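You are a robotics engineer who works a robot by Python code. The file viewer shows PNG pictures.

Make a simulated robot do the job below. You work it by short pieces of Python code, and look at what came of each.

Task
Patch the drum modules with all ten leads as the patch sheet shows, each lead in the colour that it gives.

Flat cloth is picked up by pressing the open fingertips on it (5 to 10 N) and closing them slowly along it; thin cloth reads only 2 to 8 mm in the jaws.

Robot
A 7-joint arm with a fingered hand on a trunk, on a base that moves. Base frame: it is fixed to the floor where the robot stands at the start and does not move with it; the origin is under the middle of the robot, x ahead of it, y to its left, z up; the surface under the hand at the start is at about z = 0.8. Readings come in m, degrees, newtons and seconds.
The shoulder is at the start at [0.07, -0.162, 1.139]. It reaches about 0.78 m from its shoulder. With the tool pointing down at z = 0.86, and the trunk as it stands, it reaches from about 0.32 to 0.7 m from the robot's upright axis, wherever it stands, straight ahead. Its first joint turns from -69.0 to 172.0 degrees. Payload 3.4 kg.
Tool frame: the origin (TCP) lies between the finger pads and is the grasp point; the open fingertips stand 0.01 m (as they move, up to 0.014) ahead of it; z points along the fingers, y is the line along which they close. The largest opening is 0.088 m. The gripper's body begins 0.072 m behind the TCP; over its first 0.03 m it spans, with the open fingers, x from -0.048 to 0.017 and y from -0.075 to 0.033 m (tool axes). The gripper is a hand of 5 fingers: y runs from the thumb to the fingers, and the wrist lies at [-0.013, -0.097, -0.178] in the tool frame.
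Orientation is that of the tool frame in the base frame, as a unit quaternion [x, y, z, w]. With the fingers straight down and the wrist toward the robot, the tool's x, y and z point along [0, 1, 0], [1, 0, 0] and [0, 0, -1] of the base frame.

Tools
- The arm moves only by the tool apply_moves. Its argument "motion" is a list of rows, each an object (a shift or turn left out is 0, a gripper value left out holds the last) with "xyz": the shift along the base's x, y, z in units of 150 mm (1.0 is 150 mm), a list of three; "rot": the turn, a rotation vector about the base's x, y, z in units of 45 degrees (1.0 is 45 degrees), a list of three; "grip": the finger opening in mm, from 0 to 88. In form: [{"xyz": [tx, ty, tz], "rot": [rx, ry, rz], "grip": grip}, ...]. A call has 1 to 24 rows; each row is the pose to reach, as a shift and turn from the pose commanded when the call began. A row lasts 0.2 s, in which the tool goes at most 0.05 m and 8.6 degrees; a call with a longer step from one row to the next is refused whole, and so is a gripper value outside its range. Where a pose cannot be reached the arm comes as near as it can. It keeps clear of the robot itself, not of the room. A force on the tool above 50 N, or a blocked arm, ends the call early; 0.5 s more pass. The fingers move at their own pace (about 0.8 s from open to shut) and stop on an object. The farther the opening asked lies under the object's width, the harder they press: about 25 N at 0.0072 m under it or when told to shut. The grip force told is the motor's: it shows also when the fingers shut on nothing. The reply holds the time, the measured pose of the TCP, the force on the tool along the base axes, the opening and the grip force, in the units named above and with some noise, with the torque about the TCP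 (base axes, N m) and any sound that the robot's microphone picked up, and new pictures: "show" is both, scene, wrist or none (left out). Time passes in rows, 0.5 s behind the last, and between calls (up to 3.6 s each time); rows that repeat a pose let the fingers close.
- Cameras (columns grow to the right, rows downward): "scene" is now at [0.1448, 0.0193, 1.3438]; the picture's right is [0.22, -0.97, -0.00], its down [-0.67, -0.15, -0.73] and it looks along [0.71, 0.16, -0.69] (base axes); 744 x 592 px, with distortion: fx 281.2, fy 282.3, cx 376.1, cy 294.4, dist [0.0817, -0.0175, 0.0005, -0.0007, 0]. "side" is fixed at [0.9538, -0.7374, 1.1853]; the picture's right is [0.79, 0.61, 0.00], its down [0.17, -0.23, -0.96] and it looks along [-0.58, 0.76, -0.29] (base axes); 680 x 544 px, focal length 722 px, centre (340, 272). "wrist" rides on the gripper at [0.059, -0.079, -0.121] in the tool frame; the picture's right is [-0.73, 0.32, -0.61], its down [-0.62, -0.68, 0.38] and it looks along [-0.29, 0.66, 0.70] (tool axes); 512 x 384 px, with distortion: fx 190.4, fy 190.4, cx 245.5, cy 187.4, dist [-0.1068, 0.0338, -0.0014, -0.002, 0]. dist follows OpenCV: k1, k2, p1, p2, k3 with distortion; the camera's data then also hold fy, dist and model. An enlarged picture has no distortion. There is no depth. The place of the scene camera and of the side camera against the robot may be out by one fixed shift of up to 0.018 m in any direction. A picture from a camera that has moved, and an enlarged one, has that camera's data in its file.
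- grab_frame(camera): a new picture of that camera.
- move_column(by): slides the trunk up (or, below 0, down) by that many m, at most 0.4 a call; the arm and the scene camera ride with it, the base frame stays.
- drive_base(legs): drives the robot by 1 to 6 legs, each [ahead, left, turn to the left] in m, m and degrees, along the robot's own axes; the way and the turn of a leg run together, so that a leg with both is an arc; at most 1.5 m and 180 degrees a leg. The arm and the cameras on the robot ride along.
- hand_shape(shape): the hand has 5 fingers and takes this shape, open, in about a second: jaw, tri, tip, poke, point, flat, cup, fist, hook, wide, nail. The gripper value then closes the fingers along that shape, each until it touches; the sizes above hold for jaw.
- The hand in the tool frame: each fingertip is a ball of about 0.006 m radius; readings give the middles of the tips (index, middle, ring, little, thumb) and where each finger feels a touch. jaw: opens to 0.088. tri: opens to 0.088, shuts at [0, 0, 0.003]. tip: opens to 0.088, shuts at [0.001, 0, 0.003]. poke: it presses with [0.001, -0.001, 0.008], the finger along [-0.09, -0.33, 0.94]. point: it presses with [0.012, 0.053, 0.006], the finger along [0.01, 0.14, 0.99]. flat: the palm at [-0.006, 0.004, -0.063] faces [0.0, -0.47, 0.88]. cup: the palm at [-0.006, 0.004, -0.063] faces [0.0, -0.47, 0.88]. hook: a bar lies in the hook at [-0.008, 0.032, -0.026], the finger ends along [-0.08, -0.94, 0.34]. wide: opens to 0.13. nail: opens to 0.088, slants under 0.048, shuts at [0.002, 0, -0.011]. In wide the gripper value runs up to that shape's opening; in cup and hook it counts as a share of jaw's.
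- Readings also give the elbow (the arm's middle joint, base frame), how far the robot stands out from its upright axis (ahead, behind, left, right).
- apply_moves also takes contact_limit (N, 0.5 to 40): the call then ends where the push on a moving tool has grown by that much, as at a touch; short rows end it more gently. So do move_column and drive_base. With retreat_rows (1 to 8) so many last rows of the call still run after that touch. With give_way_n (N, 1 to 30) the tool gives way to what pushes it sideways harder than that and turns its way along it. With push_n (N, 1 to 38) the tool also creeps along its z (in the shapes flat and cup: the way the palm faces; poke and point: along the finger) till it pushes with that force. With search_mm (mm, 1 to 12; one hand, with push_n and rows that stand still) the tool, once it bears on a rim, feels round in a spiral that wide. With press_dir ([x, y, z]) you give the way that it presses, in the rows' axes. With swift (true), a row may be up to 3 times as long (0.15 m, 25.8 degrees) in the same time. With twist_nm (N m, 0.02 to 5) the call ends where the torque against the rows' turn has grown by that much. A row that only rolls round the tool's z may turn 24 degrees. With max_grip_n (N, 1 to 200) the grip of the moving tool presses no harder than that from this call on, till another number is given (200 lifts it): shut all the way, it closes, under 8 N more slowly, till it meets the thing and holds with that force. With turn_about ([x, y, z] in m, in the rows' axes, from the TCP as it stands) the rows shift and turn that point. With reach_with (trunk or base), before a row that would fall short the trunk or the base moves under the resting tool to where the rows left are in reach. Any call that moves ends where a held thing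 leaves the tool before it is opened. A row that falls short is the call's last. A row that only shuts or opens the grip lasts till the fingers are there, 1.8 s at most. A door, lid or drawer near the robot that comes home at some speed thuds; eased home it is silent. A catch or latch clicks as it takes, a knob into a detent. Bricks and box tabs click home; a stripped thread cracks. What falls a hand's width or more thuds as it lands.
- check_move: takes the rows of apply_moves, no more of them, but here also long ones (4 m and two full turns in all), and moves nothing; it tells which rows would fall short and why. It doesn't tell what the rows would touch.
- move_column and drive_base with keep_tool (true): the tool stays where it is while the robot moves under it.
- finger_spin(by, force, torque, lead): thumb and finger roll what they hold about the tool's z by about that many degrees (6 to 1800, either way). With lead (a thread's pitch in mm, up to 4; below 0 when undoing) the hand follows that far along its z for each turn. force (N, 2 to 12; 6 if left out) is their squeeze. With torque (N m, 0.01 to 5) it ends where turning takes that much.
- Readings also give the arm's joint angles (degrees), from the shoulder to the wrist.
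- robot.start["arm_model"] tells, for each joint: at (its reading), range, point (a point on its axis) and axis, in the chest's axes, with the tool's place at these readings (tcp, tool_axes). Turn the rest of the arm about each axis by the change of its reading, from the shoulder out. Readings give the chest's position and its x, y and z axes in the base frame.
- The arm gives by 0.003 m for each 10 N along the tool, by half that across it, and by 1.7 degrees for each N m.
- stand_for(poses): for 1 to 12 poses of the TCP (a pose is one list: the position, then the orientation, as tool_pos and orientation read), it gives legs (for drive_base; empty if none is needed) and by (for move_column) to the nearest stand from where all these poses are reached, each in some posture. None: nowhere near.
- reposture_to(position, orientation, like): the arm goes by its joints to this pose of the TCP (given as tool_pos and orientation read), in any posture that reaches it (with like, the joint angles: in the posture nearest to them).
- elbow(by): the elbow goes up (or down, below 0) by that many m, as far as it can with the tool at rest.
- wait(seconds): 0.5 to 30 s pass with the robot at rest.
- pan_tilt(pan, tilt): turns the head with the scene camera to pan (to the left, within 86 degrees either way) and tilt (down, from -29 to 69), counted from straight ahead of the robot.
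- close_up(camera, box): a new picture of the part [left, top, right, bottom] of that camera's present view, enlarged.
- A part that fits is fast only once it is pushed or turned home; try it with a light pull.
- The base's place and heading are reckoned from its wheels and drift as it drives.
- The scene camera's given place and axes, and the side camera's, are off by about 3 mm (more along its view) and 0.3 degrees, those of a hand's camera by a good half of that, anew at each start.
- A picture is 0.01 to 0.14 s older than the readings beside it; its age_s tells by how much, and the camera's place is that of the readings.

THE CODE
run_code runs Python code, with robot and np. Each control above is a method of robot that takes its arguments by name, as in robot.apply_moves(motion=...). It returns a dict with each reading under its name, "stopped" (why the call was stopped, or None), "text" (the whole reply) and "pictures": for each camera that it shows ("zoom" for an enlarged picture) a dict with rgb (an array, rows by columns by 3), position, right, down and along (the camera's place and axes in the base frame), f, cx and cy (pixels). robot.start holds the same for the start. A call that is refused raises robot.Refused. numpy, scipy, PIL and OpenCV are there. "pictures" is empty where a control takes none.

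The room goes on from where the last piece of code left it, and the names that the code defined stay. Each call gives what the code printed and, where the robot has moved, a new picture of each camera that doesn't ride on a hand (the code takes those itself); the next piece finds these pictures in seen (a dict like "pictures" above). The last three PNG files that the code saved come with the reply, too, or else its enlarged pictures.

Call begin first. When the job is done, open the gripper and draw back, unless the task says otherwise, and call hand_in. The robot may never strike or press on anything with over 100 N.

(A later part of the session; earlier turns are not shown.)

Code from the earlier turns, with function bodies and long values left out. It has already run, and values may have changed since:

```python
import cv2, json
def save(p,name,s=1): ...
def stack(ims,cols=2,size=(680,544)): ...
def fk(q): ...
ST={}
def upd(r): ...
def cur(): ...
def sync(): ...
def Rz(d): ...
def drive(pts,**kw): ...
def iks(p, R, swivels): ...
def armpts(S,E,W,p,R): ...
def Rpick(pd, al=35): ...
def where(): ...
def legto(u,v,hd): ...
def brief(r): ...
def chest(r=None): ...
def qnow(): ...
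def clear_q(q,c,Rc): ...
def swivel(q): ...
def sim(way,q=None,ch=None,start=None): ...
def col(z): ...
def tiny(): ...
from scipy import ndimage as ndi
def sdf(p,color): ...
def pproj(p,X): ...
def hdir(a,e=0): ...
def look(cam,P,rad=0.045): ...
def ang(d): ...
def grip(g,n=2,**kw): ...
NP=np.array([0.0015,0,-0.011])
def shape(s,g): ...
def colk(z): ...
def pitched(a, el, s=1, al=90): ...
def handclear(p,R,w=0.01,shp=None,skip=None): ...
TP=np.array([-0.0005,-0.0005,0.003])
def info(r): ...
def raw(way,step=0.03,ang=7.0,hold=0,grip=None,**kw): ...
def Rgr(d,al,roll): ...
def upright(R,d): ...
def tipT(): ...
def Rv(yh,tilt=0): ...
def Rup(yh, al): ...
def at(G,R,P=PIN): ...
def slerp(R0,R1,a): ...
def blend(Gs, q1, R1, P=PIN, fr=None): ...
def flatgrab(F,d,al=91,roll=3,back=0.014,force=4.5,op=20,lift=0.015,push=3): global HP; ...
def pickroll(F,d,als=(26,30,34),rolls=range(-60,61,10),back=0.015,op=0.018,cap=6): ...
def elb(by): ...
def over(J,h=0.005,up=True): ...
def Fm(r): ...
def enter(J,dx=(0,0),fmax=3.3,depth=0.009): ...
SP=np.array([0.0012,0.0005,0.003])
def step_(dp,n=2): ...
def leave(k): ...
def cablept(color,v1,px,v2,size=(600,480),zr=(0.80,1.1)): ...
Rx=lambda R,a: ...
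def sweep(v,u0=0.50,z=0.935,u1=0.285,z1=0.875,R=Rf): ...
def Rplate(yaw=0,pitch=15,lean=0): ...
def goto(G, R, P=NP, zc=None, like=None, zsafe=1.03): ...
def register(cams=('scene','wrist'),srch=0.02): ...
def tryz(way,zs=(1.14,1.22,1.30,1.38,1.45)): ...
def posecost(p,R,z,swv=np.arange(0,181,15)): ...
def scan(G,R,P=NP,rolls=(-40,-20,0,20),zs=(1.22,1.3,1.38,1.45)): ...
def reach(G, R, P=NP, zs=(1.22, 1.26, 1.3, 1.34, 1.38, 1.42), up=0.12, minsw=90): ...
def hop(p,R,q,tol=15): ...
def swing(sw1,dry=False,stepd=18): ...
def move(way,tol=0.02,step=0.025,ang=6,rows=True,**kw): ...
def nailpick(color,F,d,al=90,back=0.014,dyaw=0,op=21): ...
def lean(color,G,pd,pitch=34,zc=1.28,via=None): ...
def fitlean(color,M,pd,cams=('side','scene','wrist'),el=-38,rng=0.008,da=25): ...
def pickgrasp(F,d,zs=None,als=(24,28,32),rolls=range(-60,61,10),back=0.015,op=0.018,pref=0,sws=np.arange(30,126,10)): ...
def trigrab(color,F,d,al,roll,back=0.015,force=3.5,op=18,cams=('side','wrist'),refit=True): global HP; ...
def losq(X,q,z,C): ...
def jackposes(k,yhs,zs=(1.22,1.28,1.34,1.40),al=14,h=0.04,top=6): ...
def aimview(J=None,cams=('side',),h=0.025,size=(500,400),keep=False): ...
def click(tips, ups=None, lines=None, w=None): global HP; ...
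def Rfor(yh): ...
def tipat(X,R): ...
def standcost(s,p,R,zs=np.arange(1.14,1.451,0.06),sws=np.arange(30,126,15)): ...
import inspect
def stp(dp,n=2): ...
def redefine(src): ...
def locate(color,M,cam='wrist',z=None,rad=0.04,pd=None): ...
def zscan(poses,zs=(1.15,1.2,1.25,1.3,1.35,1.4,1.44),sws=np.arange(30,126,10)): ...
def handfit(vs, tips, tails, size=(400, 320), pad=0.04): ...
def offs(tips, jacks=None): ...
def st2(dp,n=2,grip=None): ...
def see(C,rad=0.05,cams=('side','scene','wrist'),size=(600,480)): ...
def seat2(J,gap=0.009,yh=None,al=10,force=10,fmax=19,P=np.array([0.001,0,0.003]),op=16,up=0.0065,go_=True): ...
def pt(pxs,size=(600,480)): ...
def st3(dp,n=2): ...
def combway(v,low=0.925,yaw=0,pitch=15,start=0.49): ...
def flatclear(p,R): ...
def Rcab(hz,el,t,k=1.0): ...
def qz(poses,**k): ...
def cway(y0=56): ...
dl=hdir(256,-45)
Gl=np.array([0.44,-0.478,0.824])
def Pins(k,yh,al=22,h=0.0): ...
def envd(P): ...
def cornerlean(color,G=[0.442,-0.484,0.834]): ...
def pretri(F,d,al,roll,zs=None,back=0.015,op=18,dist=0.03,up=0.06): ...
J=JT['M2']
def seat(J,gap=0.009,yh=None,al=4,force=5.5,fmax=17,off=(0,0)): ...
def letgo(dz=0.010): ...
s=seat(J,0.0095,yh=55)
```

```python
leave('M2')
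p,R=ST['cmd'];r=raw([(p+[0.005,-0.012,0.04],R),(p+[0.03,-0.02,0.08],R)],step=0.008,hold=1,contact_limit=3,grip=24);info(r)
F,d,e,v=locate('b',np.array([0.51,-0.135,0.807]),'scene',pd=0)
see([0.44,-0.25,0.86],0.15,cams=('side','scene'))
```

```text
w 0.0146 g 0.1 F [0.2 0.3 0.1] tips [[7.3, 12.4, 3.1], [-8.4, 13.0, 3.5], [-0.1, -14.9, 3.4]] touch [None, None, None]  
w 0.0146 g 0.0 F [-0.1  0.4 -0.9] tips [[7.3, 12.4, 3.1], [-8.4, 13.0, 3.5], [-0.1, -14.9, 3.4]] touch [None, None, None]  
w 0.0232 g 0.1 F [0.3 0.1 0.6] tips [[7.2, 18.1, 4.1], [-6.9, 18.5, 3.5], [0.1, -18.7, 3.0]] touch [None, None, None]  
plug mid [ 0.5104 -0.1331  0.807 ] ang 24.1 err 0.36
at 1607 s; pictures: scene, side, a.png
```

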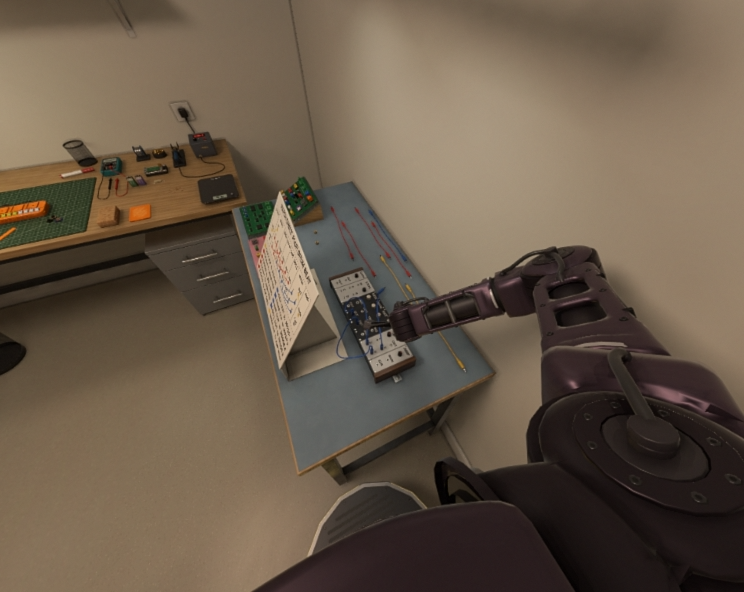

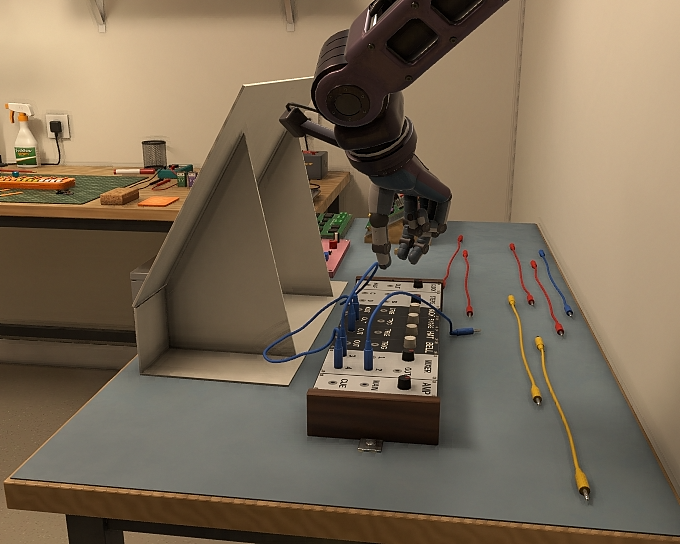

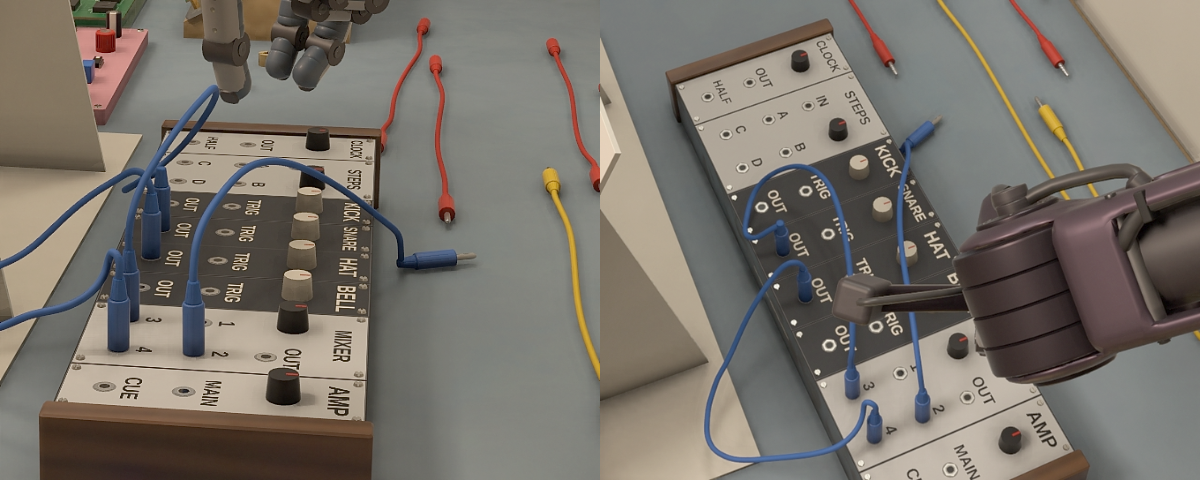

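```python
G=F-0.014*d
for dy in (-20,0):
    R1=Rpick(ang(d)+dy,90);print(dy,[h for h in handclear(*at(G,R1,NP),0.021,'nail') if h[1]!='mat'][0],qz([at(G+[0,0,0.1],R1,NP),at(G,R1,NP)],zs=(1.05,1.1,1.15,1.2,1.25)))
for pd,pt_ in ((0,34),(-15,34),(10,34)):
    L=at([0.512,-0.255,0.826],pitched(pd,pt_),NP);print(pd,handclear(*L,0.02,'nail')[:2],qz([L],zs=(1.1,1.15,1.2,1.25)))
```

```text
-20 (13.0, 'case', [8, -22, -62]) None
0 (3.4, 'case', [4, 41, -25]) None
0 [(14.9, 'mat', [-26, 21, -27]), (25.3, 'case', [3, 27, -11])] (0.09, 1.15, 120, [74, 50, -112, 42, -10, 39, 139], 'marg', 29, 'arm', 0.052)
-15 [(14.9, 'mat', [-26, 21, -27]), (16.9, 'case', [2, -34, -13])] (-0.19, 1.2, 120, [67, 51, -109, 50, -7, 19, 144], 'marg', 28, 'arm', 0.076)
10 [(14.9, 'mat', [-26, 21, -27]), (20.6, 'case', [3, 27, -11])] (0.69, 1.1, 120, [80, 47, -115, 35, -11, 54, 137], 'marg', 22, 'arm', 0.039)
at 1607 s; pictures: none, as the robot has not moved
```

```python
R1=Rpick(ang(d)-18,90)
tests={'pick':at(G,R1,NP),'lean':at([0.512,-0.255,0.826],pitched(-5,34),NP),'tri':at([0.52,-0.255,0.82],Rgr(hdir(-10,-38),32,10),TP),'BO 100':Pins('B_O',100),'BO 45':Pins('B_O',45),'KO':Pins('K_O',110),'M1':Pins('M1',55),'clean':at([0.442,-0.484,0.834],Rx(pitched(280,22),15),NP),'ctri':at(Gl,Rgr(dl,28,-20),TP)}
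for s in [(0.208,-0.807,115),(0.21,-0.80,100),(0.25,-0.80,105),(0.25,-0.82,115)]:
    print(s,{k:(lambda b:(round(float(b[0]),1),round(float(b[1]),2),int(b[2])))(standcost(s,*v)) for k,v in tests.items()})
```

```text
(0.208, -0.807, 115) {'pick': (0.0, 1.14, 60), 'lean': (0.0, 1.32, 30), 'tri': (0.0, 1.32, 30), 'BO 100': (0.0, 1.2, 60), 'BO 45': (0.0, 1.38, 30), 'KO': (0.0, 1.14, 60), 'M1': (0.0, 1.32, 45), 'clean': (0.0, 1.38, 90), 'ctri': (0.1, 1.44, 120)}
(0.21, -0.8, 100) {'pick': (0.0, 1.14, 60), 'lean': (0.0, 1.32, 30), 'tri': (0.0, 1.32, 30), 'BO 100': (0.0, 1.26, 45), 'BO 45': (0.0, 1.38, 30), 'KO': (0.0, 1.14, 60), 'M1': (0.0, 1.32, 30), 'clean': (0.0, 1.44, 60), 'ctri': (0.0, 1.44, 120)}
(0.25, -0.8, 105) {'pick': (0.0, 1.14, 60), 'lean': (0.0, 1.32, 30), 'tri': (0.0, 1.32, 30), 'BO 100': (0.0, 1.26, 45), 'BO 45': (0.0, 1.44, 30), 'KO': (0.0, 1.2, 60), 'M1': (0.0, 1.38, 30), 'clean': (0.0, 1.44, 60), 'ctri': (0.0, 1.44, 120)}
(0.25, -0.82, 115) {'pick': (0.0, 1.14, 60), 'lean': (0.0, 1.32, 30), 'tri': (0.0, 1.32, 30), 'BO 100': (0.0, 1.26, 45), 'BO 45': (0.0, 1.44, 30), 'KO': (0.0, 1.14, 60), 'M1': (0.0, 1.38, 45), 'clean': (0.0, 1.44, 75), 'ctri': (0.0, 1.44, 120)}
at 1607 s; pictures: none, as the robot has not moved
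```

```python
move([at([0.51,-0.40,1.02],Rv(85,8),NP)]);shape('nail',21)
r=drive([(0.21,-0.80,100)]);r=upd(robot.pan_tilt(pan=-32,tilt=52))
o=register(cams=('scene',));colk(1.2)
print(np.degrees(qnow()).round(),swivel(qnow()))
move([at(G+[0.0,-0.02,0.15],R1,NP)]);o=register();print(where());tiny()
```

```text
t=1613 tcp [ 0.5082 -0.4019  1.0051] F [-0.5  0.1 -0.4] w 0.0232 g 0.1 elb [ 0.61  -0.658  1.381] q [64, 68, -115, 93, 8, -20, 100] 
stopped in leg 1: the robot was blocked (the scanner: something stands in an arm's way); the commanded pose is now the measured one [ 0.2085 -0.8078 90.4166] [0.5, 0.261, 0.261, 0.507]
drift du,dv mm [-0.2  -0.23] deg -0.03 n 25 med res 0.02
scene 25 drift du,dv mm [ 0. -0.] deg 0.00 n 25 med res 0.02
drift du,dv mm [ 0. -0.] deg 0.00 n 25 med res 0.02
clock: 1623.0
tool_pos: [0.6206, -0.0403, 1.0066]
orientation: [-0.225, 0.972, -0.013, -0.062]
force: [-0.5, 0.4, -0.9]
wrist_torque: [-0.03, -0.01, 0.01]
grip_width: 0.0214
grasp_force: 0.1
shape: nail
fingertips: [[0.0013, 0.017, -0.0098], [-0.0069, -0.0031, -0.04], [-0.0214, -0.0065, -0.0463], [-0.0313, -0.0069, -0.0515], [0.0021, -0.0167, -0.0108]]
joint angles: [81.3, 73.9, -124.9, 102.2, 24.2, -22.9, 86.1]
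elbow: [0.8653, -0.211, 1.3551]
the forearm leant on something, up to 44 N
trunk travel left (down, up): [-0.875, 0.065]
robot x, y, heading: [0.5725, -0.5997, 121.4]
stands out: [0.501, 0.261, 0.262, 0.509]
chest position: [0.5628, -0.6017, 1.3888]
chest axes: [[-0.5215, 0.8533, -0.0009], [-0.8532, -0.5215, -0.0077], [-0.007, -0.0032, 1.0]]
head pan, tilt: [-31.9, 52.1]
hardest press of base, trunk or arm so far: 41 N
stops so far: 2
stopped: the arm was blocked (no touch is felt); the commanded pose is now the measured one
[  81.   74. -125.  102.   24.  -23.   86.] 121.61047104618494
Traceback (most recent call last):
  File "code276", line 5, in <module>
    move([at(G+[0.0,-0.02,0.15],R1,NP)]);o=register();print(where());tiny()
    ~~~~^^^^^^^^^^^^^^^^^^^^^^^^^^^^^^^^
  File "code169", line 7, in move
    if not P['ok'] or P['jump']>50 or P['marg']<5: raise RuntimeError('no plan %s | sim %s'%(ps(P),s))
                                                   ^^^^^^^^^^^^^^^^^^^^^^^^^^^^^^^^^^^^^^^^^^^^^^^^^^^
RuntimeError: no plan {'ok': False, 'cost': 1000000000.0, 'why': 'no solution at row 5/6 [ 0.5101 -0.1537  0.946 ]'} | sim {'q': array([  68.,   22., -147.,   17.,    7.,   23.,  131.]), 'arm': 0.01, 'hand': 0.102, 'marg': 0, 'err': 0.0148, 'jump': 41, 'sw': 154}
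at 1623 s; hardest press of base, trunk or arm so far: 41 N; pictures: scene, side, 2108_zoom.png, 2110_zoom.png
```

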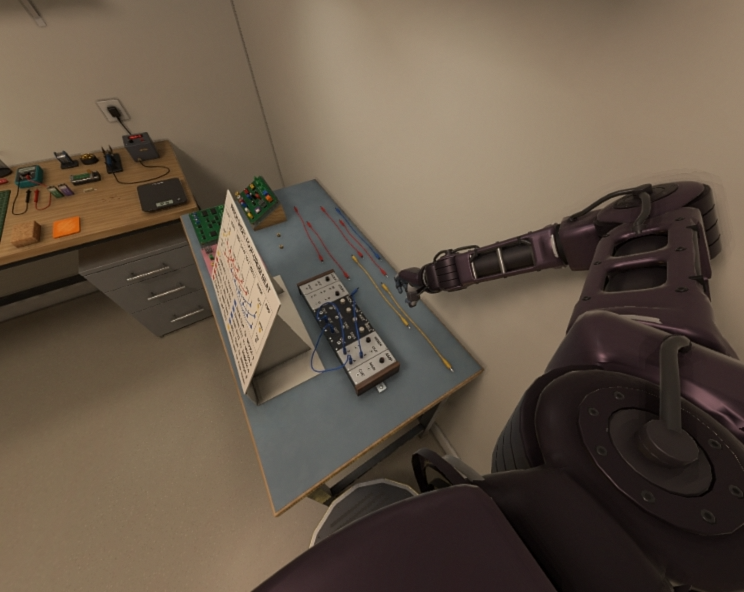

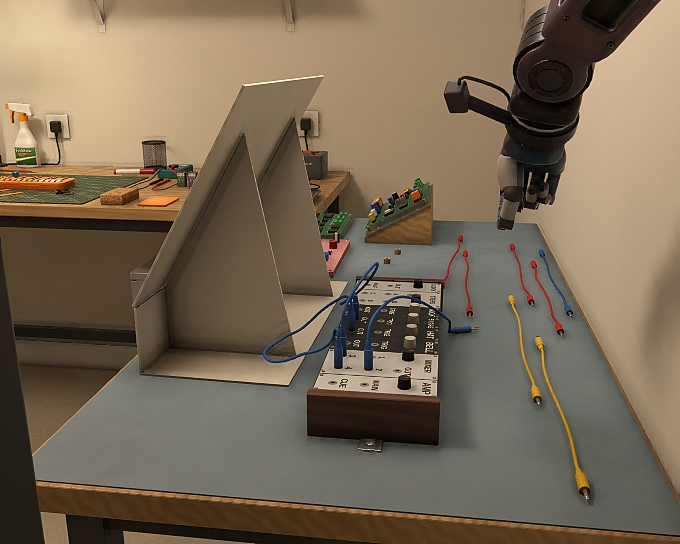

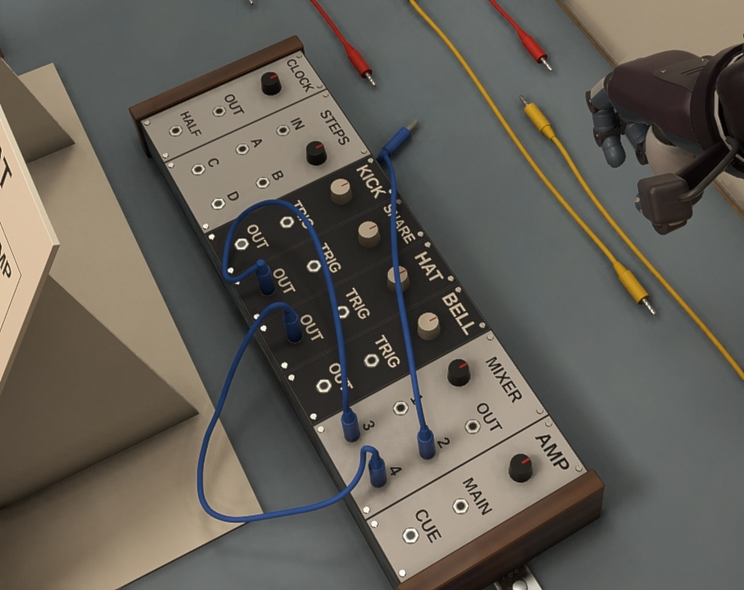

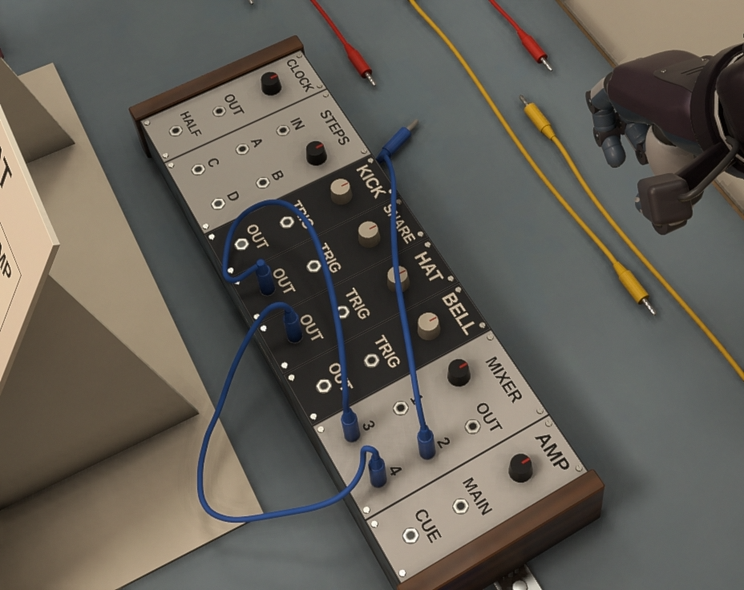

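```python
r=upd(robot.drive_base(legs=[[0,0,9.5]]));sync();print(r['stopped'],where());brief(r)
print([l for l in r['text'].split('\n') if 'lean' in l or 'press' in l or 'stop' in l])
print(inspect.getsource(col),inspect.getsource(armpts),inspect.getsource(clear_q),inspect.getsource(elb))
print(clear_q(qnow(),*chest()))
```

```text
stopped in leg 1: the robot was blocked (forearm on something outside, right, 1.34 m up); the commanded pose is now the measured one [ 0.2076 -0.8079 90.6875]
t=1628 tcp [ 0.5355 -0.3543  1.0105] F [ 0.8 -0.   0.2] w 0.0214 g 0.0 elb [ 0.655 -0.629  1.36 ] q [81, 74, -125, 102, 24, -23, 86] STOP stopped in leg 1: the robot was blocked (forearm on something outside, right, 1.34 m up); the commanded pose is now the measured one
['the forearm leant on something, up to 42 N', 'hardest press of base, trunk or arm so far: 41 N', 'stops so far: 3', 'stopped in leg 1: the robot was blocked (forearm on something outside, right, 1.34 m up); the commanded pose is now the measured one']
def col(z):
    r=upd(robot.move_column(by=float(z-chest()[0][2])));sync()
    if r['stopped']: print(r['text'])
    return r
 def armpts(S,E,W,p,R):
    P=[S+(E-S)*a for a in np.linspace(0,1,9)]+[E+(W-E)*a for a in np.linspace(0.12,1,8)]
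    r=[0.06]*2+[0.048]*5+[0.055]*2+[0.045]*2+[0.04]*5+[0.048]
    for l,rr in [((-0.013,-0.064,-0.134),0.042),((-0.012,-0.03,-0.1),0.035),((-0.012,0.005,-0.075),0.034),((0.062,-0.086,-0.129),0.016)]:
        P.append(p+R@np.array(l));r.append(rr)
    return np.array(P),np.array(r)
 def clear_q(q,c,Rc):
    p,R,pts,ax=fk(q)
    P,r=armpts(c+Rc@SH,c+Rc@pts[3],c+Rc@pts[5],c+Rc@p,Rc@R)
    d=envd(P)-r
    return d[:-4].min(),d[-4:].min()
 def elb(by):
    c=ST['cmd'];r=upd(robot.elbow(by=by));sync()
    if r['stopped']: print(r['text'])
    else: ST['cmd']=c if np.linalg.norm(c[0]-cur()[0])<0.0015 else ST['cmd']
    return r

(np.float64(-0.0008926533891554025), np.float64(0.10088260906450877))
at 1628 s; hardest press of base, trunk or arm so far: 41 N; pictures: scene, side
```

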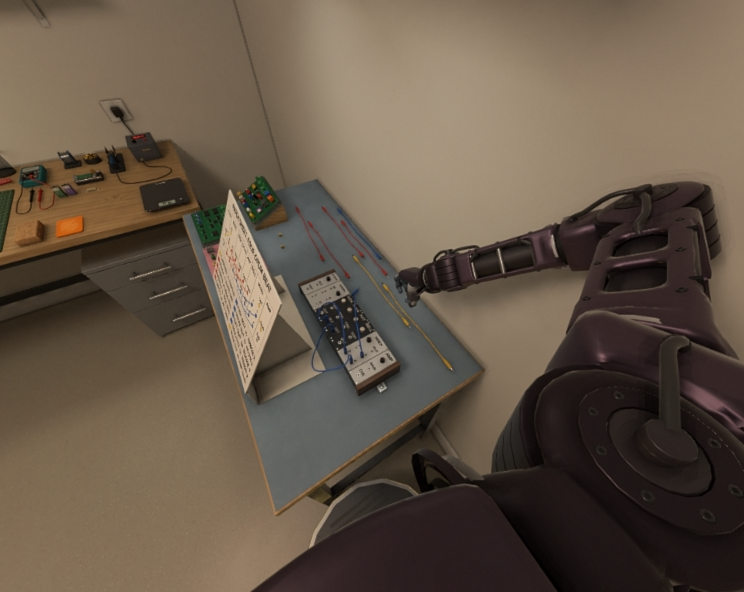

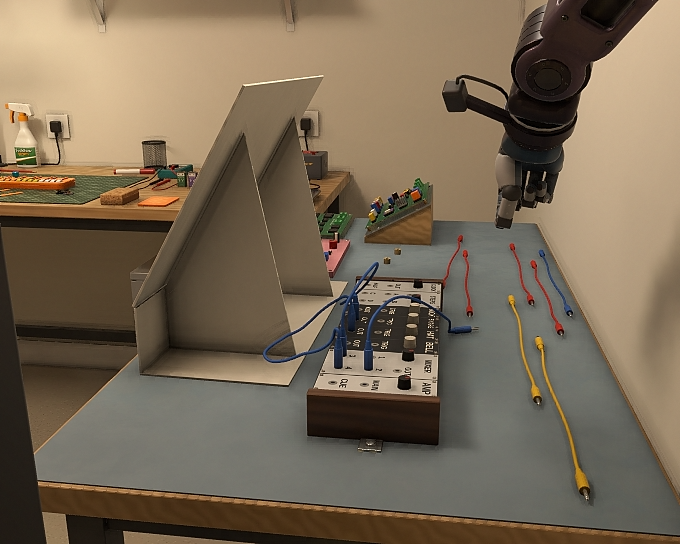

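```python
c,Rc=chest();q0_=qnow();p,R=cur()
El=lambda q:c+Rc@fk(q)[2][3]
print(El(q0_))
for dp in ([0,0.04,0],[-0.03,0.03,0],[-0.04,0,0],[-0.02,0.04,-0.02]):
    s=sim([(p+dp,R)]);print(dp,El(np.radians(s['q'])),s)
for j in range(4):
    q=q0_.copy();q[j]+=np.radians(3);print(j,((El(q)-El(q0_))*1e3).round(),((Rc@(fk(q)[0]-fk(q0_)[0]))*1e3).round())
```

```text
[ 0.6459 -0.6304  1.3627]
[0, 0.04, 0] [ 0.6308 -0.5962  1.3631] {'q': array([  84.,   67., -128.,   93.,   33.,  -19.,   82.]), 'arm': 0.006, 'hand': 0.098, 'marg': 19, 'err': 0.0, 'jump': 5, 'sw': 123}
[-0.03, 0.03, 0] [ 0.6304 -0.5967  1.3572] {'q': array([  81.,   67., -124.,   99.,   27.,  -26.,   88.]), 'arm': 0.006, 'hand': 0.115, 'marg': 23, 'err': 0.0, 'jump': 4, 'sw': 120}
[-0.04, 0, 0] [ 0.6397 -0.6165  1.3569] {'q': array([  79.,   71., -122.,  107.,   20.,  -30.,   92.]), 'arm': 0.002, 'hand': 0.12, 'marg': 24, 'err': 0.0, 'jump': 3, 'sw': 119}
[-0.02, 0.04, -0.02] [ 0.6223 -0.5847  1.3474] {'q': array([  78.,   64., -123.,   93.,   25.,  -21.,   90.]), 'arm': 0.01, 'hand': 0.11, 'marg': 23, 'err': 0.0, 'jump': 5, 'sw': 122}
0 [-0.  2.  6.] [-0. 19. 20.]
1 [  5. -15.   2.] [ 23. -10.   2.]
2 [-0.  1.  1.] [-5. 18. 17.]
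3 [0. 0. 0.] [-22.  -8.   2.]
at 1628 s; hardest press of base, trunk or arm so far: 41 N; pictures: none, as the robot has not moved
```

```python
sync();p,R=ST['cmd']
r=raw([(p+[-0.03,0.08,-0.01],R)],step=0.02,hold=1);brief(r)
print([l for l in r['text'].split('\n') if 'lean' in l or 'press' in l or 'stop' in l],clear_q(qnow(),*chest()))
```

```text
t=1628 tcp [ 0.5346 -0.3531  1.0108] F [ 0.   0.4 -1.3] w 0.0214 g 0.1 elb [ 0.653 -0.627  1.358] q [81, 73, -124, 102, 24, -23, 86] STOP stopped in row 2: the arm was blocked (forearm on something outside); the commanded pose is now the measured one
['the forearm leant on something, up to 40 N', 'hardest press of base, trunk or arm so far: 41 N', 'stops so far: 4', 'stopped in row 2: the arm was blocked (forearm on something outside); the commanded pose is now the measured one'] (np.float64(-0.0010346988124777037), np.float64(0.10053373310390792))
at 1628 s; hardest press of base, trunk or arm so far: 41 N; pictures: scene, side
```

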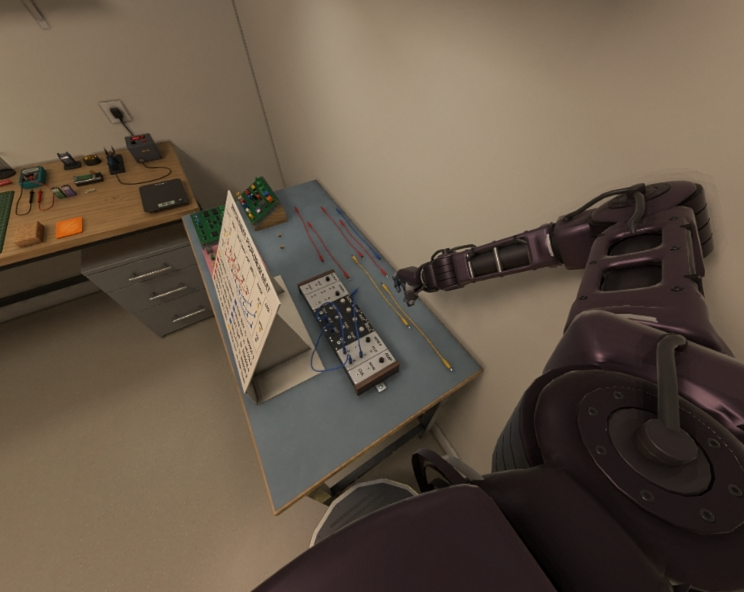

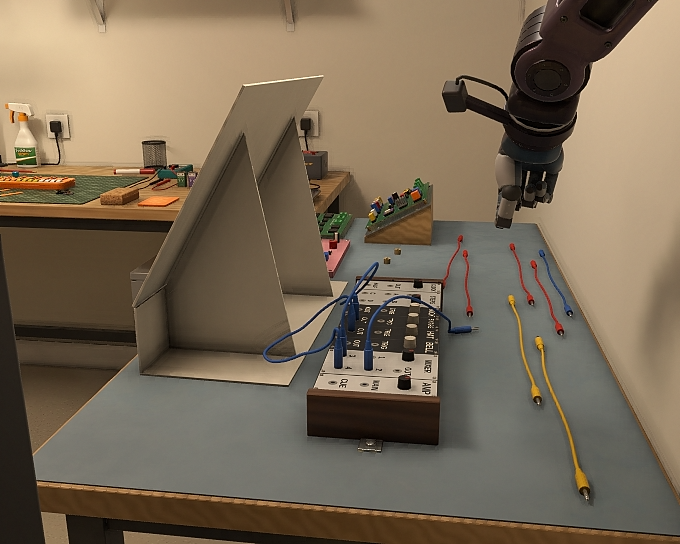

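```python
for i in range(6):
    sync();p,R=ST['cmd']
    r=raw([(p+[-0.012,0.042,-0.018],R)],step=0.05,hold=1);brief(r)
    L=[l for l in r['text'].split('\n') if 'leant' in l];print(L,chest()[0]-np.r_[where()[:2],0])
    if not r['stopped']: break
r=upd(robot.wait(seconds=0.5));print([l for l in r['text'].split('\n') if 'lean' in l or 'press' in l or 'stop' in l],clear_q(qnow(),*chest()))
```

```text
t=1629 tcp [ 0.5269 -0.3088  0.9859] F [0.1 1.1 0.1] w 0.0214 g 0.0 elb [ 0.634 -0.581  1.342] q [78, 64, -122, 92, 27, -21, 88] 
['the forearm leant on something, up to 22 N'] [ 0.0045 -0.0011  1.3906]
['hardest press of base, trunk or arm so far: 41 N', 'stops so far: 4'] (np.float64(0.011000286632804328), np.float64(0.10761493405686309))
at 1630 s; hardest press of base, trunk or arm so far: 41 N; pictures: scene, side
```

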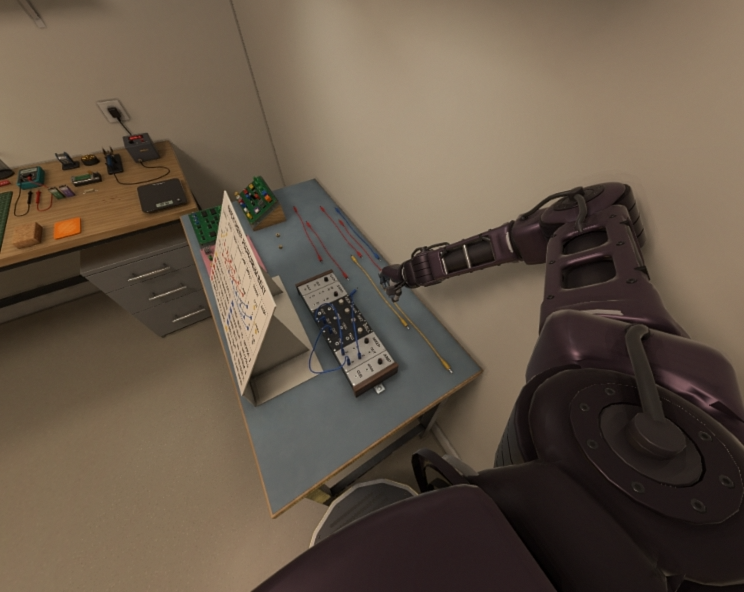

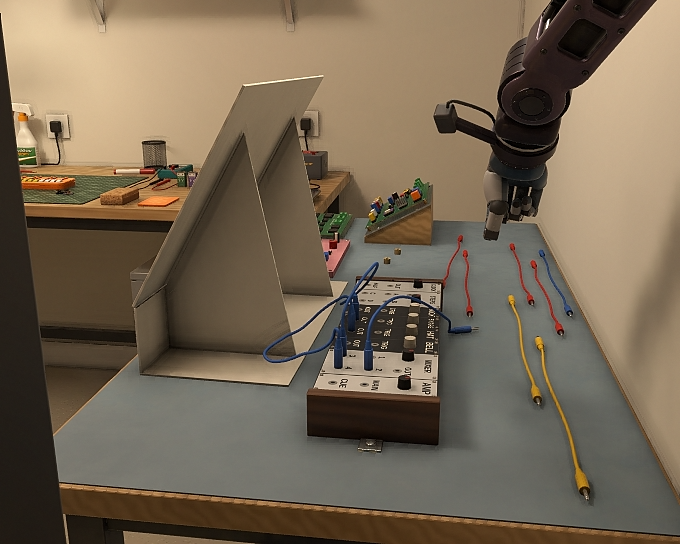

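```python
_upd0=upd
def upd(r):
    r=_upd0(r)
    if 'leant on' in r['text']: sync();print(r['text']);raise RuntimeError('LEANT')
    return r
def standclear(s,q=None,z=None):
    return min(clear_q(qnow() if q is None else q,np.array([s[0],s[1],chest()[0][2] if z is None else z]),Rz(s[2])))
def drive(pts,minc=0.045):
    for (u,v,hd) in pts:
        w=where();opts=[]
        for first in ('turn','way'):
            mid=(w[0],w[1],hd) if first=='turn' else (u,v,w[2])
            S=[np.array(a)+(np.array(b)-np.array(a))*t for a,b in ((w,mid),(mid,(u,v,hd))) for t in np.linspace(0.1,1,10)]
            opts.append((min(standclear(s) for s in S),first))
        cl,first=max(opts);print('drive',opts);assert cl>min(minc,standclear(w)-0.002),'too close'
        for k in (('turn','way') if first=='turn' else ('way','turn')):
            l=legto(u,v,hd);leg=[0,0,l[2]] if k=='turn' else [l[0],l[1],0]
            if abs(leg[2])<0.5 and np.hypot(leg[0],leg[1])<0.004: continue
            r=upd(robot.drive_base(legs=[leg]));sync()
            if r['stopped']: raise RuntimeError(r['stopped'])
        print(where())
def colk(z,minc=0.035):
    while abs(z-chest()[0][2])>0.012:
        c,Rc=chest();p,R=cur();by=float(np.clip(z-c[2],-0.06,0.06));c1=c+[0,0,by];sw=swivel(qnow());cl=[]
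        for s in (sw-6,sw,sw+6):
            S=iks(Rc.T@(p-c1),Rc.T@R,[s])
            if S: cl.append(clear_q(min(S,key=lambda t:abs(t[1]-qnow()).max())[1],c1,Rc)[0])
        assert cl and min(cl)>minc,('trunk move too close or out of reach',cl,sw)
        cmd=ST['cmd'];r=upd(robot.move_column(by=by,keep_tool=True));sync()
        if r['stopped'] or np.linalg.norm(cur()[0]-cmd[0])>0.007: print(r['text']);raise RuntimeError('trunk stopped')
        ST['cmd']=cmd
def col(z):
    c,Rc=chest();assert min(min(clear_q(qnow(),np.r_[c[:2],zz],Rc)) for zz in np.linspace(c[2],z,6)[1:])>min(0.03,min(clear_q(qnow(),c,Rc))-0.002)
    r=upd(robot.move_column(by=float(z-c[2])));sync()
    if r['stopped']: raise RuntimeError(r['stopped'])
drive([(where()[0],where()[1],100)])
print(clear_q(qnow(),*chest()),cur()[0]);swing(75,dry=True)
```

```text
drive [(np.float64(0.017828701978072785), 'turn'), (np.float64(0.01410062366570524), 'way')]
[ 0.2054 -0.8073 99.9876]
(np.float64(0.05701766820284731), np.float64(0.13144861998220286)) [ 0.4383 -0.2688  0.9881]
106 [ 54.  66. -89.  91.  40. -28.  63.] [ 0.046  0.133  0.184 52.962] 34
91 [ 30.  63. -56.  91.  44. -36.  46.] [ 0.048  0.133  0.178 45.281] 33
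75 [ 16.  56. -32.  91.  44. -44.  32.] [ 0.062  0.133  0.166 36.853] 24
at 1632 s; hardest press of base, trunk or arm so far: 41 N; pictures: scene, side
```

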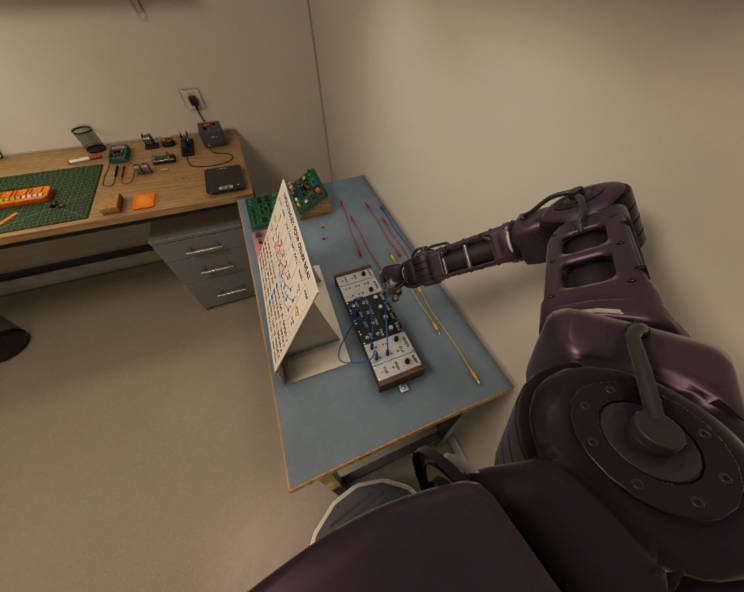

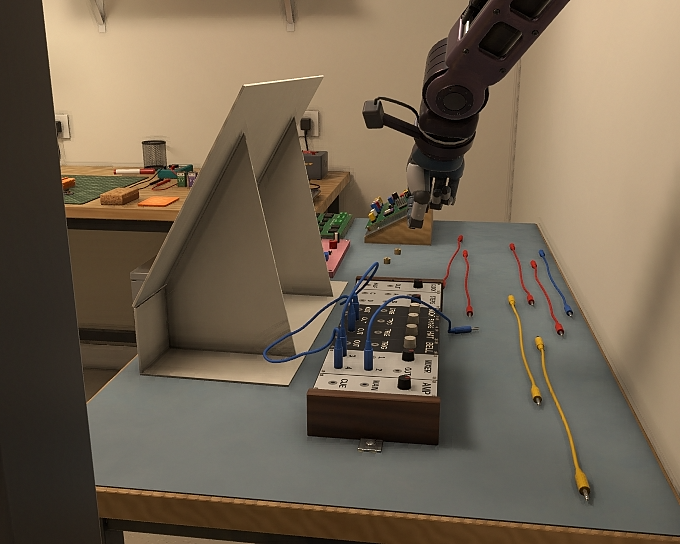

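```python
move([at([0.55,-0.24,1.0],Rv(90,5),NP)]);print(clear_q(qnow(),*chest()))
drive([(where()[0],where()[1],112)]);r=upd(robot.pan_tilt(pan=-42,tilt=52))
move([at([0.48,-0.17,0.99],Rv(92,0),NP)]);swing(80);colk(1.18);print(clear_q(qnow(),*chest()),swivel(qnow()))
o=register();print(where());tiny()
```

```text
planner
t=1634 tcp [ 0.5502 -0.2406  0.9887] F [-1.1  0.3 -0.1] w 0.0214 g 0.0 elb [ 0.594 -0.521  1.353] q [82, 65, -131, 73, 70, -8, 47] 
(np.float64(0.05067077811840919), np.float64(0.08395895385222954))
drive [(np.float64(0.05933116119810949), 'turn'), (np.float64(0.053222902620264904), 'way')]
[  0.2091  -0.8087 112.4876]
t=1638 tcp [ 0.4816 -0.1696  0.9791] F [ 0.2 -0.1 -0. ] w 0.0214 g 0.1 elb [ 0.534 -0.457  1.332] q [74, 67, -121, 68, 57, -14, 60] 
t=1642 tcp [ 0.4815 -0.1704  0.9797] F [ 0.3 -0.2  0.4] w 0.0214 g 0.1 elb [ 0.538 -0.511  1.242] q [20, 60, -30, 67, 52, -38, 22] 
(np.float64(0.06268496908220506), np.float64(0.15182549211767954)) 75.16986679927149
drift du,dv mm [ 1.25 -2.49] deg -0.27 n 24 med res 0.03
scene 24 drift du,dv mm [0.02 0.06] deg -0.00 n 24 med res 0.03
wrist 17 drift du,dv mm [ 0.48 -0.15] deg 0.06 n 17 med res 0.05
drift du,dv mm [ 0.14 -0.01] deg -0.02 n 41 med res 0.12
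[  0.2076  -0.8102 112.1962]
at 1647 s; hardest press of base, trunk or arm so far: 41 N; pictures: scene, side, t.png
```

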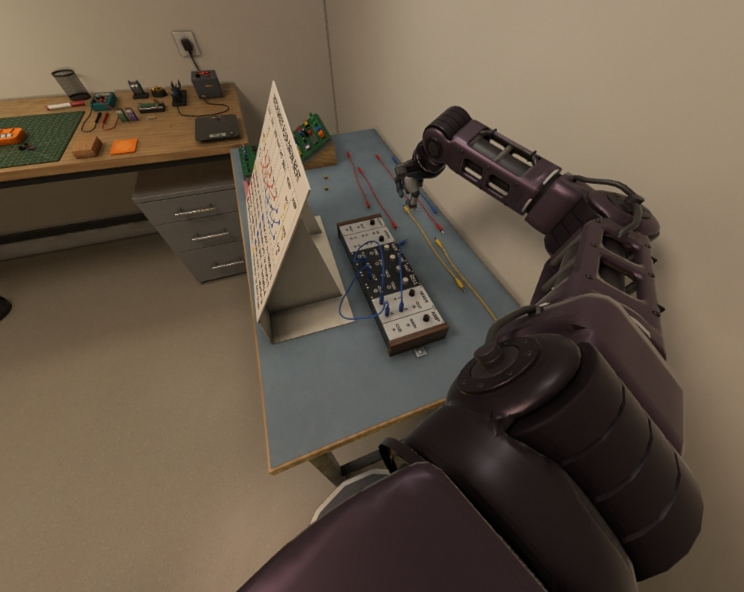

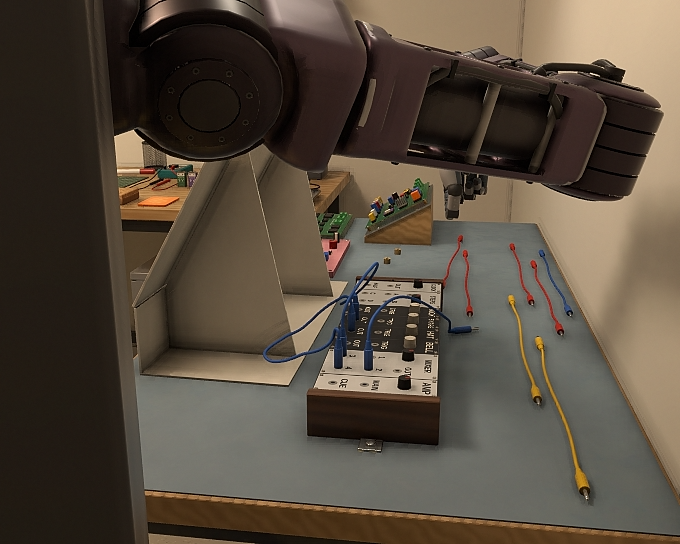

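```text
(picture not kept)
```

```python
R1=Rpick(ang(d)-18,90);move([at(G+[0,0,0.1],R1,NP)])
r=nailpick('b',F,d,dyaw=-18)
def backlean(color,G,pd=0,pitch=34,via=None):
    G=np.array(G);h=hdir(pd);p,R=ST['cmd'];X=p+R@NP
    way=(via if via is not None else [at([0.525,X[1]*0.7+G[1]*0.3,0.87],slerp(R,pitched(pd,pitch*0.5),0.5),NP)])+[at(G+[0,0,0.045]+0.006*h,pitched(pd,pitch*0.6),NP),at(G,pitched(pd,pitch),NP)]
    print(sim(way));move(way,step=0.012,ang=4)
    i0=look('side',G,0.06);grip(20,4)
    p,R=ST['cmd'];way=[at(G+0.010*h+[0,0,0.018],pitched(pd,pitch*0.8),NP),at(G+0.014*h+[0,0,0.06],pitched(pd,pitch*0.3),NP),at(G+0.012*h+[0,0,0.1],pitched(pd,0),NP)]
    move(way,step=0.01,ang=5)
    F,d,ims=fitlean(color,G+[0,0,-0.005],pd,cams=('side','scene','wrist'))
    save(stack(ims+[cv2.resize(i0['rgb'],(400,320))],4,(400,320)),'a.png');return F,d
F,d=backlean('b',[0.512,-0.25,0.826],pd=0)
```

```text
t=1649 tcp [ 0.5111 -0.1349  0.8957] F [0.1 0.4 0.3] w 0.0214 g 0.1 elb [ 0.547 -0.495  1.076] q [32, 65, -23, 66, 64, -54, 4] 
plug mid [ 0.5056 -0.126   0.807 ] ang 23.2 err 0.30
(9.1, 'case', [8, -22, -62])
touch [ 0.5041 -0.1248  0.8097] True
w 0.0049 g 4.9 F [0.3 0.1 0. ] tips [[3.5, 6.0, -11.7], [1.9, -11.5, -12.2]] touch [[2.5, 2.1, -10.1], [3.4, -7.3, -10.7]]  
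{'q': array([-16.,  63.,   7.,  70., 113., -39., -15.]), 'arm': 0.028, 'hand': 0.038, 'marg': 28, 'err': 0.0, 'jump': 23, 'sw': 85}
planner
t=1662 tcp [ 0.5062 -0.2505  0.8162] F [-0.3 -0.4 -0.1] w 0.0048 g 4.9 elb [ 0.539 -0.6    0.974] q [-6, 45, 30, 71, 81, -62, -11] 
t=1667 tcp [ 0.5252 -0.2505  0.9162] F [-0.2  0.2 -0.6] w 0.0211 g 0.1 elb [ 0.593 -0.599  1.046] q [-17, 61, 29, 101, 52, -69, 19] 
guess failed 
tip [ 0.5536 -0.2384  0.8053] ang -51.7 el 0.1 n 120 score 0.054 offs [-0.4 -1.5  0.6 -0.7 -0.5  0.5]
tip [ 0.5536 -0.2382  0.8051] ang -52.1 el 0.6 n 120 score 0.038 offs [-0.5 -1.7  0.6 -0.7 -0.6  0.6]
at 1668 s; hardest press of base, trunk or arm so far: 41 N; pictures: scene, side, a.png
```

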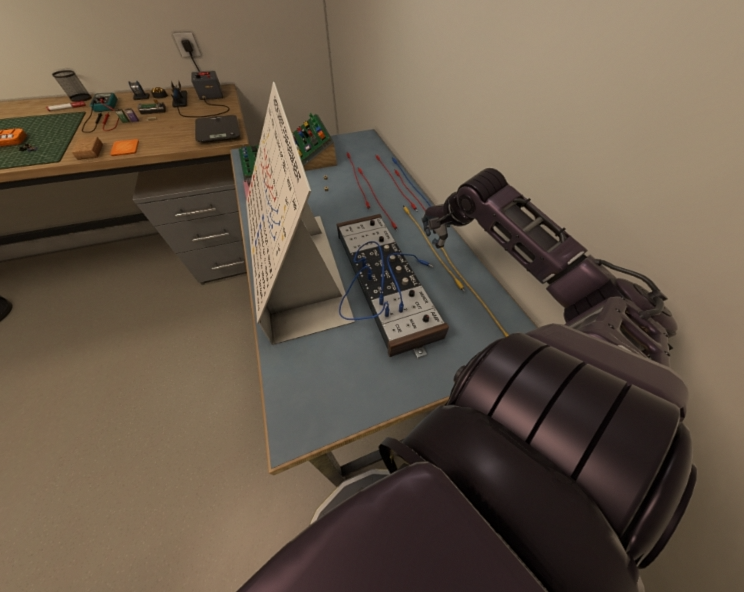

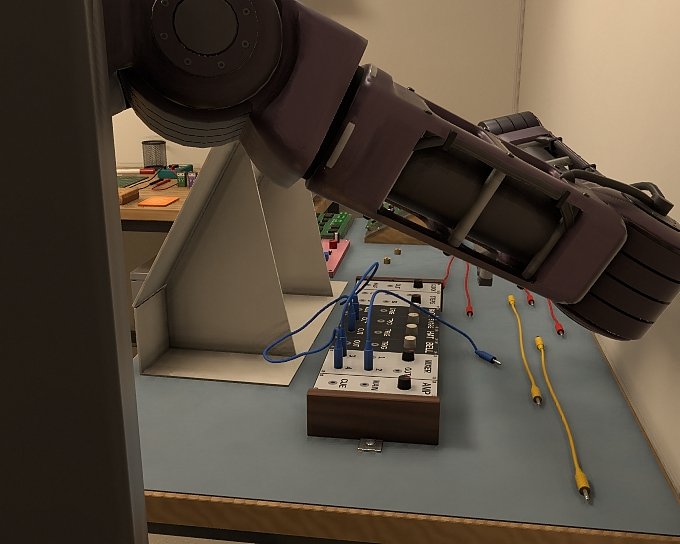

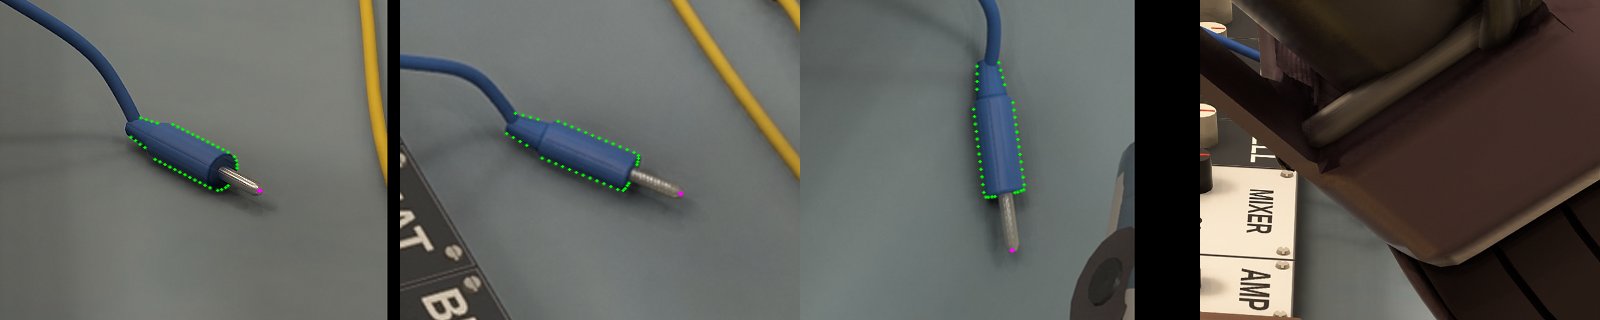

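```python
def tracefrom(X0,vs,color,t0,n=10,ds=0.008):
    # follow a cable from X0 in several views
    S=[sdf(v,color) for v in vs];out=[np.array(X0)];t=np.array(t0,float)/np.linalg.norm(t0);rs=np.random.RandomState(0);U=rs.normal(size=(1500,3));U/=np.linalg.norm(U,axis=1)[:,None]
    def cost(P):
        c=0
        for v,s in zip(vs,S):
            q=pproj(v,P);D=(P-v['position'])@v['along'];e=ndi.map_coordinates(s,[q[:,1],q[:,0]],order=1,cval=1e3)*D/v['f']*1e3
            c=c+np.minimum(np.maximum(e+2.3,0),5)**2
        return c
    for i in range(n):
        Dn=U[U@t>(0.0 if i==0 else 0.75)];c=cost(out[-1]+ds*Dn)+0.5*cost(out[-1]+0.5*ds*Dn)+0.7*cost(out[-1]+1.5*ds*Dn)+6*(1-Dn@t)*(i>0)
        t=Dn[c.argmin()];out.append(out[-1]+ds*t)
    return np.array(out)
def drawpts(vs,P,size=(500,400)):
    ims=[]
    for v in vs:
        im=cv2.resize((255*(v['rgb']/255.)**0.7).astype('u1'),size);k=np.array(size)/v['rgb'].shape[1::-1]
        for uv in pproj(v,np.atleast_2d(P))*k: cv2.circle(im,tuple(int(t) for t in uv),2,(0,255,0),-1)
        ims.append(im)
    save(np.hstack(ims),'a.png')
Xt=F-0.034*d;Xt[2]=0.807
vs=[look(c,Xt+[-0.01,0,0.02],0.06) for c in ('side','scene','wrist')]
C=tracefrom(Xt,vs,'b',[-0.3,0.2,0.9]);print(C);drawpts(vs,C)
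```

```text
[[ 0.5241 -0.2004  0.807 ]
 [ 0.5306 -0.1984  0.8113]
 [ 0.5385 -0.1979  0.8127]
 [ 0.5458 -0.1995  0.8099]
 [ 0.5522 -0.202   0.8059]
 [ 0.5576 -0.207   0.8028]
 [ 0.56   -0.2146  0.8036]
 [ 0.5582 -0.2212  0.8077]
 [ 0.554  -0.2236  0.8141]
 [ 0.5482 -0.2213  0.8191]
 [ 0.5425 -0.2157  0.8196]]
at 1672 s; hardest press of base, trunk or arm so far: 41 N; pictures: a.png
```

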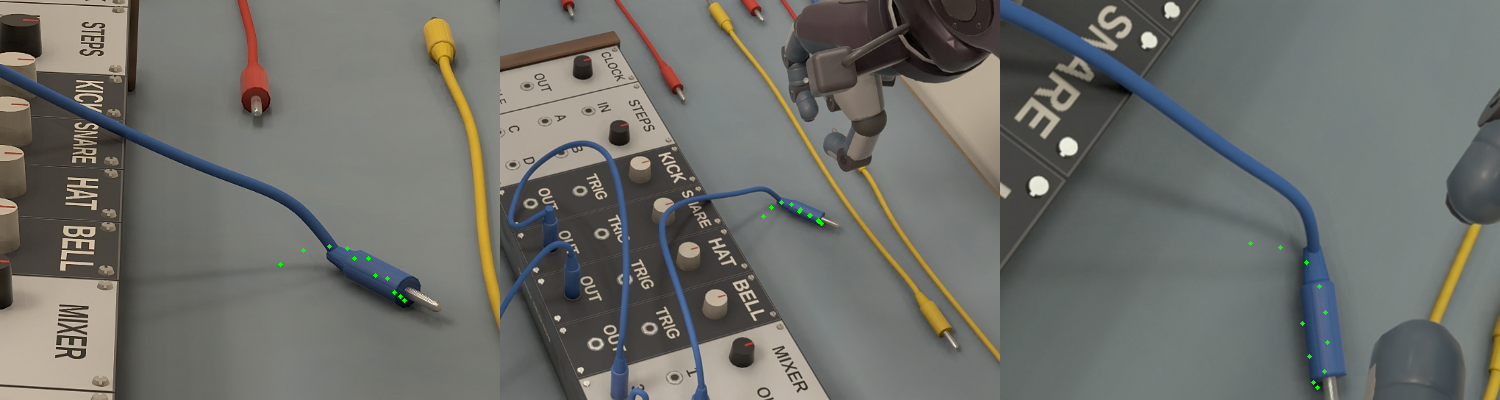

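```python
def tracefrom(X0,vs,color,t0,n=10,ds=0.008):
    S=[sdf(v,color) for v in vs];out=[np.array(X0)];t=np.array(t0,float)/np.linalg.norm(t0);rs=np.random.RandomState(0);U=rs.normal(size=(4000,3));U/=np.linalg.norm(U,axis=1)[:,None]
    def cost(P):
        c=0
        for v,s in zip(vs,S):
            q=pproj(v,P);D=(P-v['position'])@v['along'];e=ndi.map_coordinates(s,[q[:,1],q[:,0]],order=1,cval=1e3)*D/v['f']*1e3
            c=c+np.minimum(abs(e+2.2),5)**2
        return c
    for i in range(n):
        Dn=U[U@t>(0.55 if i==0 else 0.8)];c=cost(out[-1]+ds*Dn)+0.5*cost(out[-1]+0.5*ds*Dn)+0.7*cost(out[-1]+1.6*ds*Dn)+8*(1-Dn@t)*(i>0)
        t=Dn[c.argmin()];out.append(out[-1]+ds*t)
    return np.array(out)
C=tracefrom(Xt,vs,'b',[-0.5,0.3,0.8]);print(C);drawpts(vs,C)
```

```text
[[ 0.5241 -0.2004  0.807 ]
 [ 0.5277 -0.1979  0.8137]
 [ 0.5342 -0.1988  0.8183]
 [ 0.5405 -0.2034  0.82  ]
 [ 0.5443 -0.2101  0.8178]
 [ 0.5486 -0.2167  0.8163]
 [ 0.5503 -0.224   0.8192]
 [ 0.5475 -0.2299  0.8238]
 [ 0.5458 -0.2318  0.8314]
 [ 0.5413 -0.2319  0.838 ]
 [ 0.535  -0.2284  0.8416]]
at 1672 s; hardest press of base, trunk or arm so far: 41 N; pictures: a.png
```

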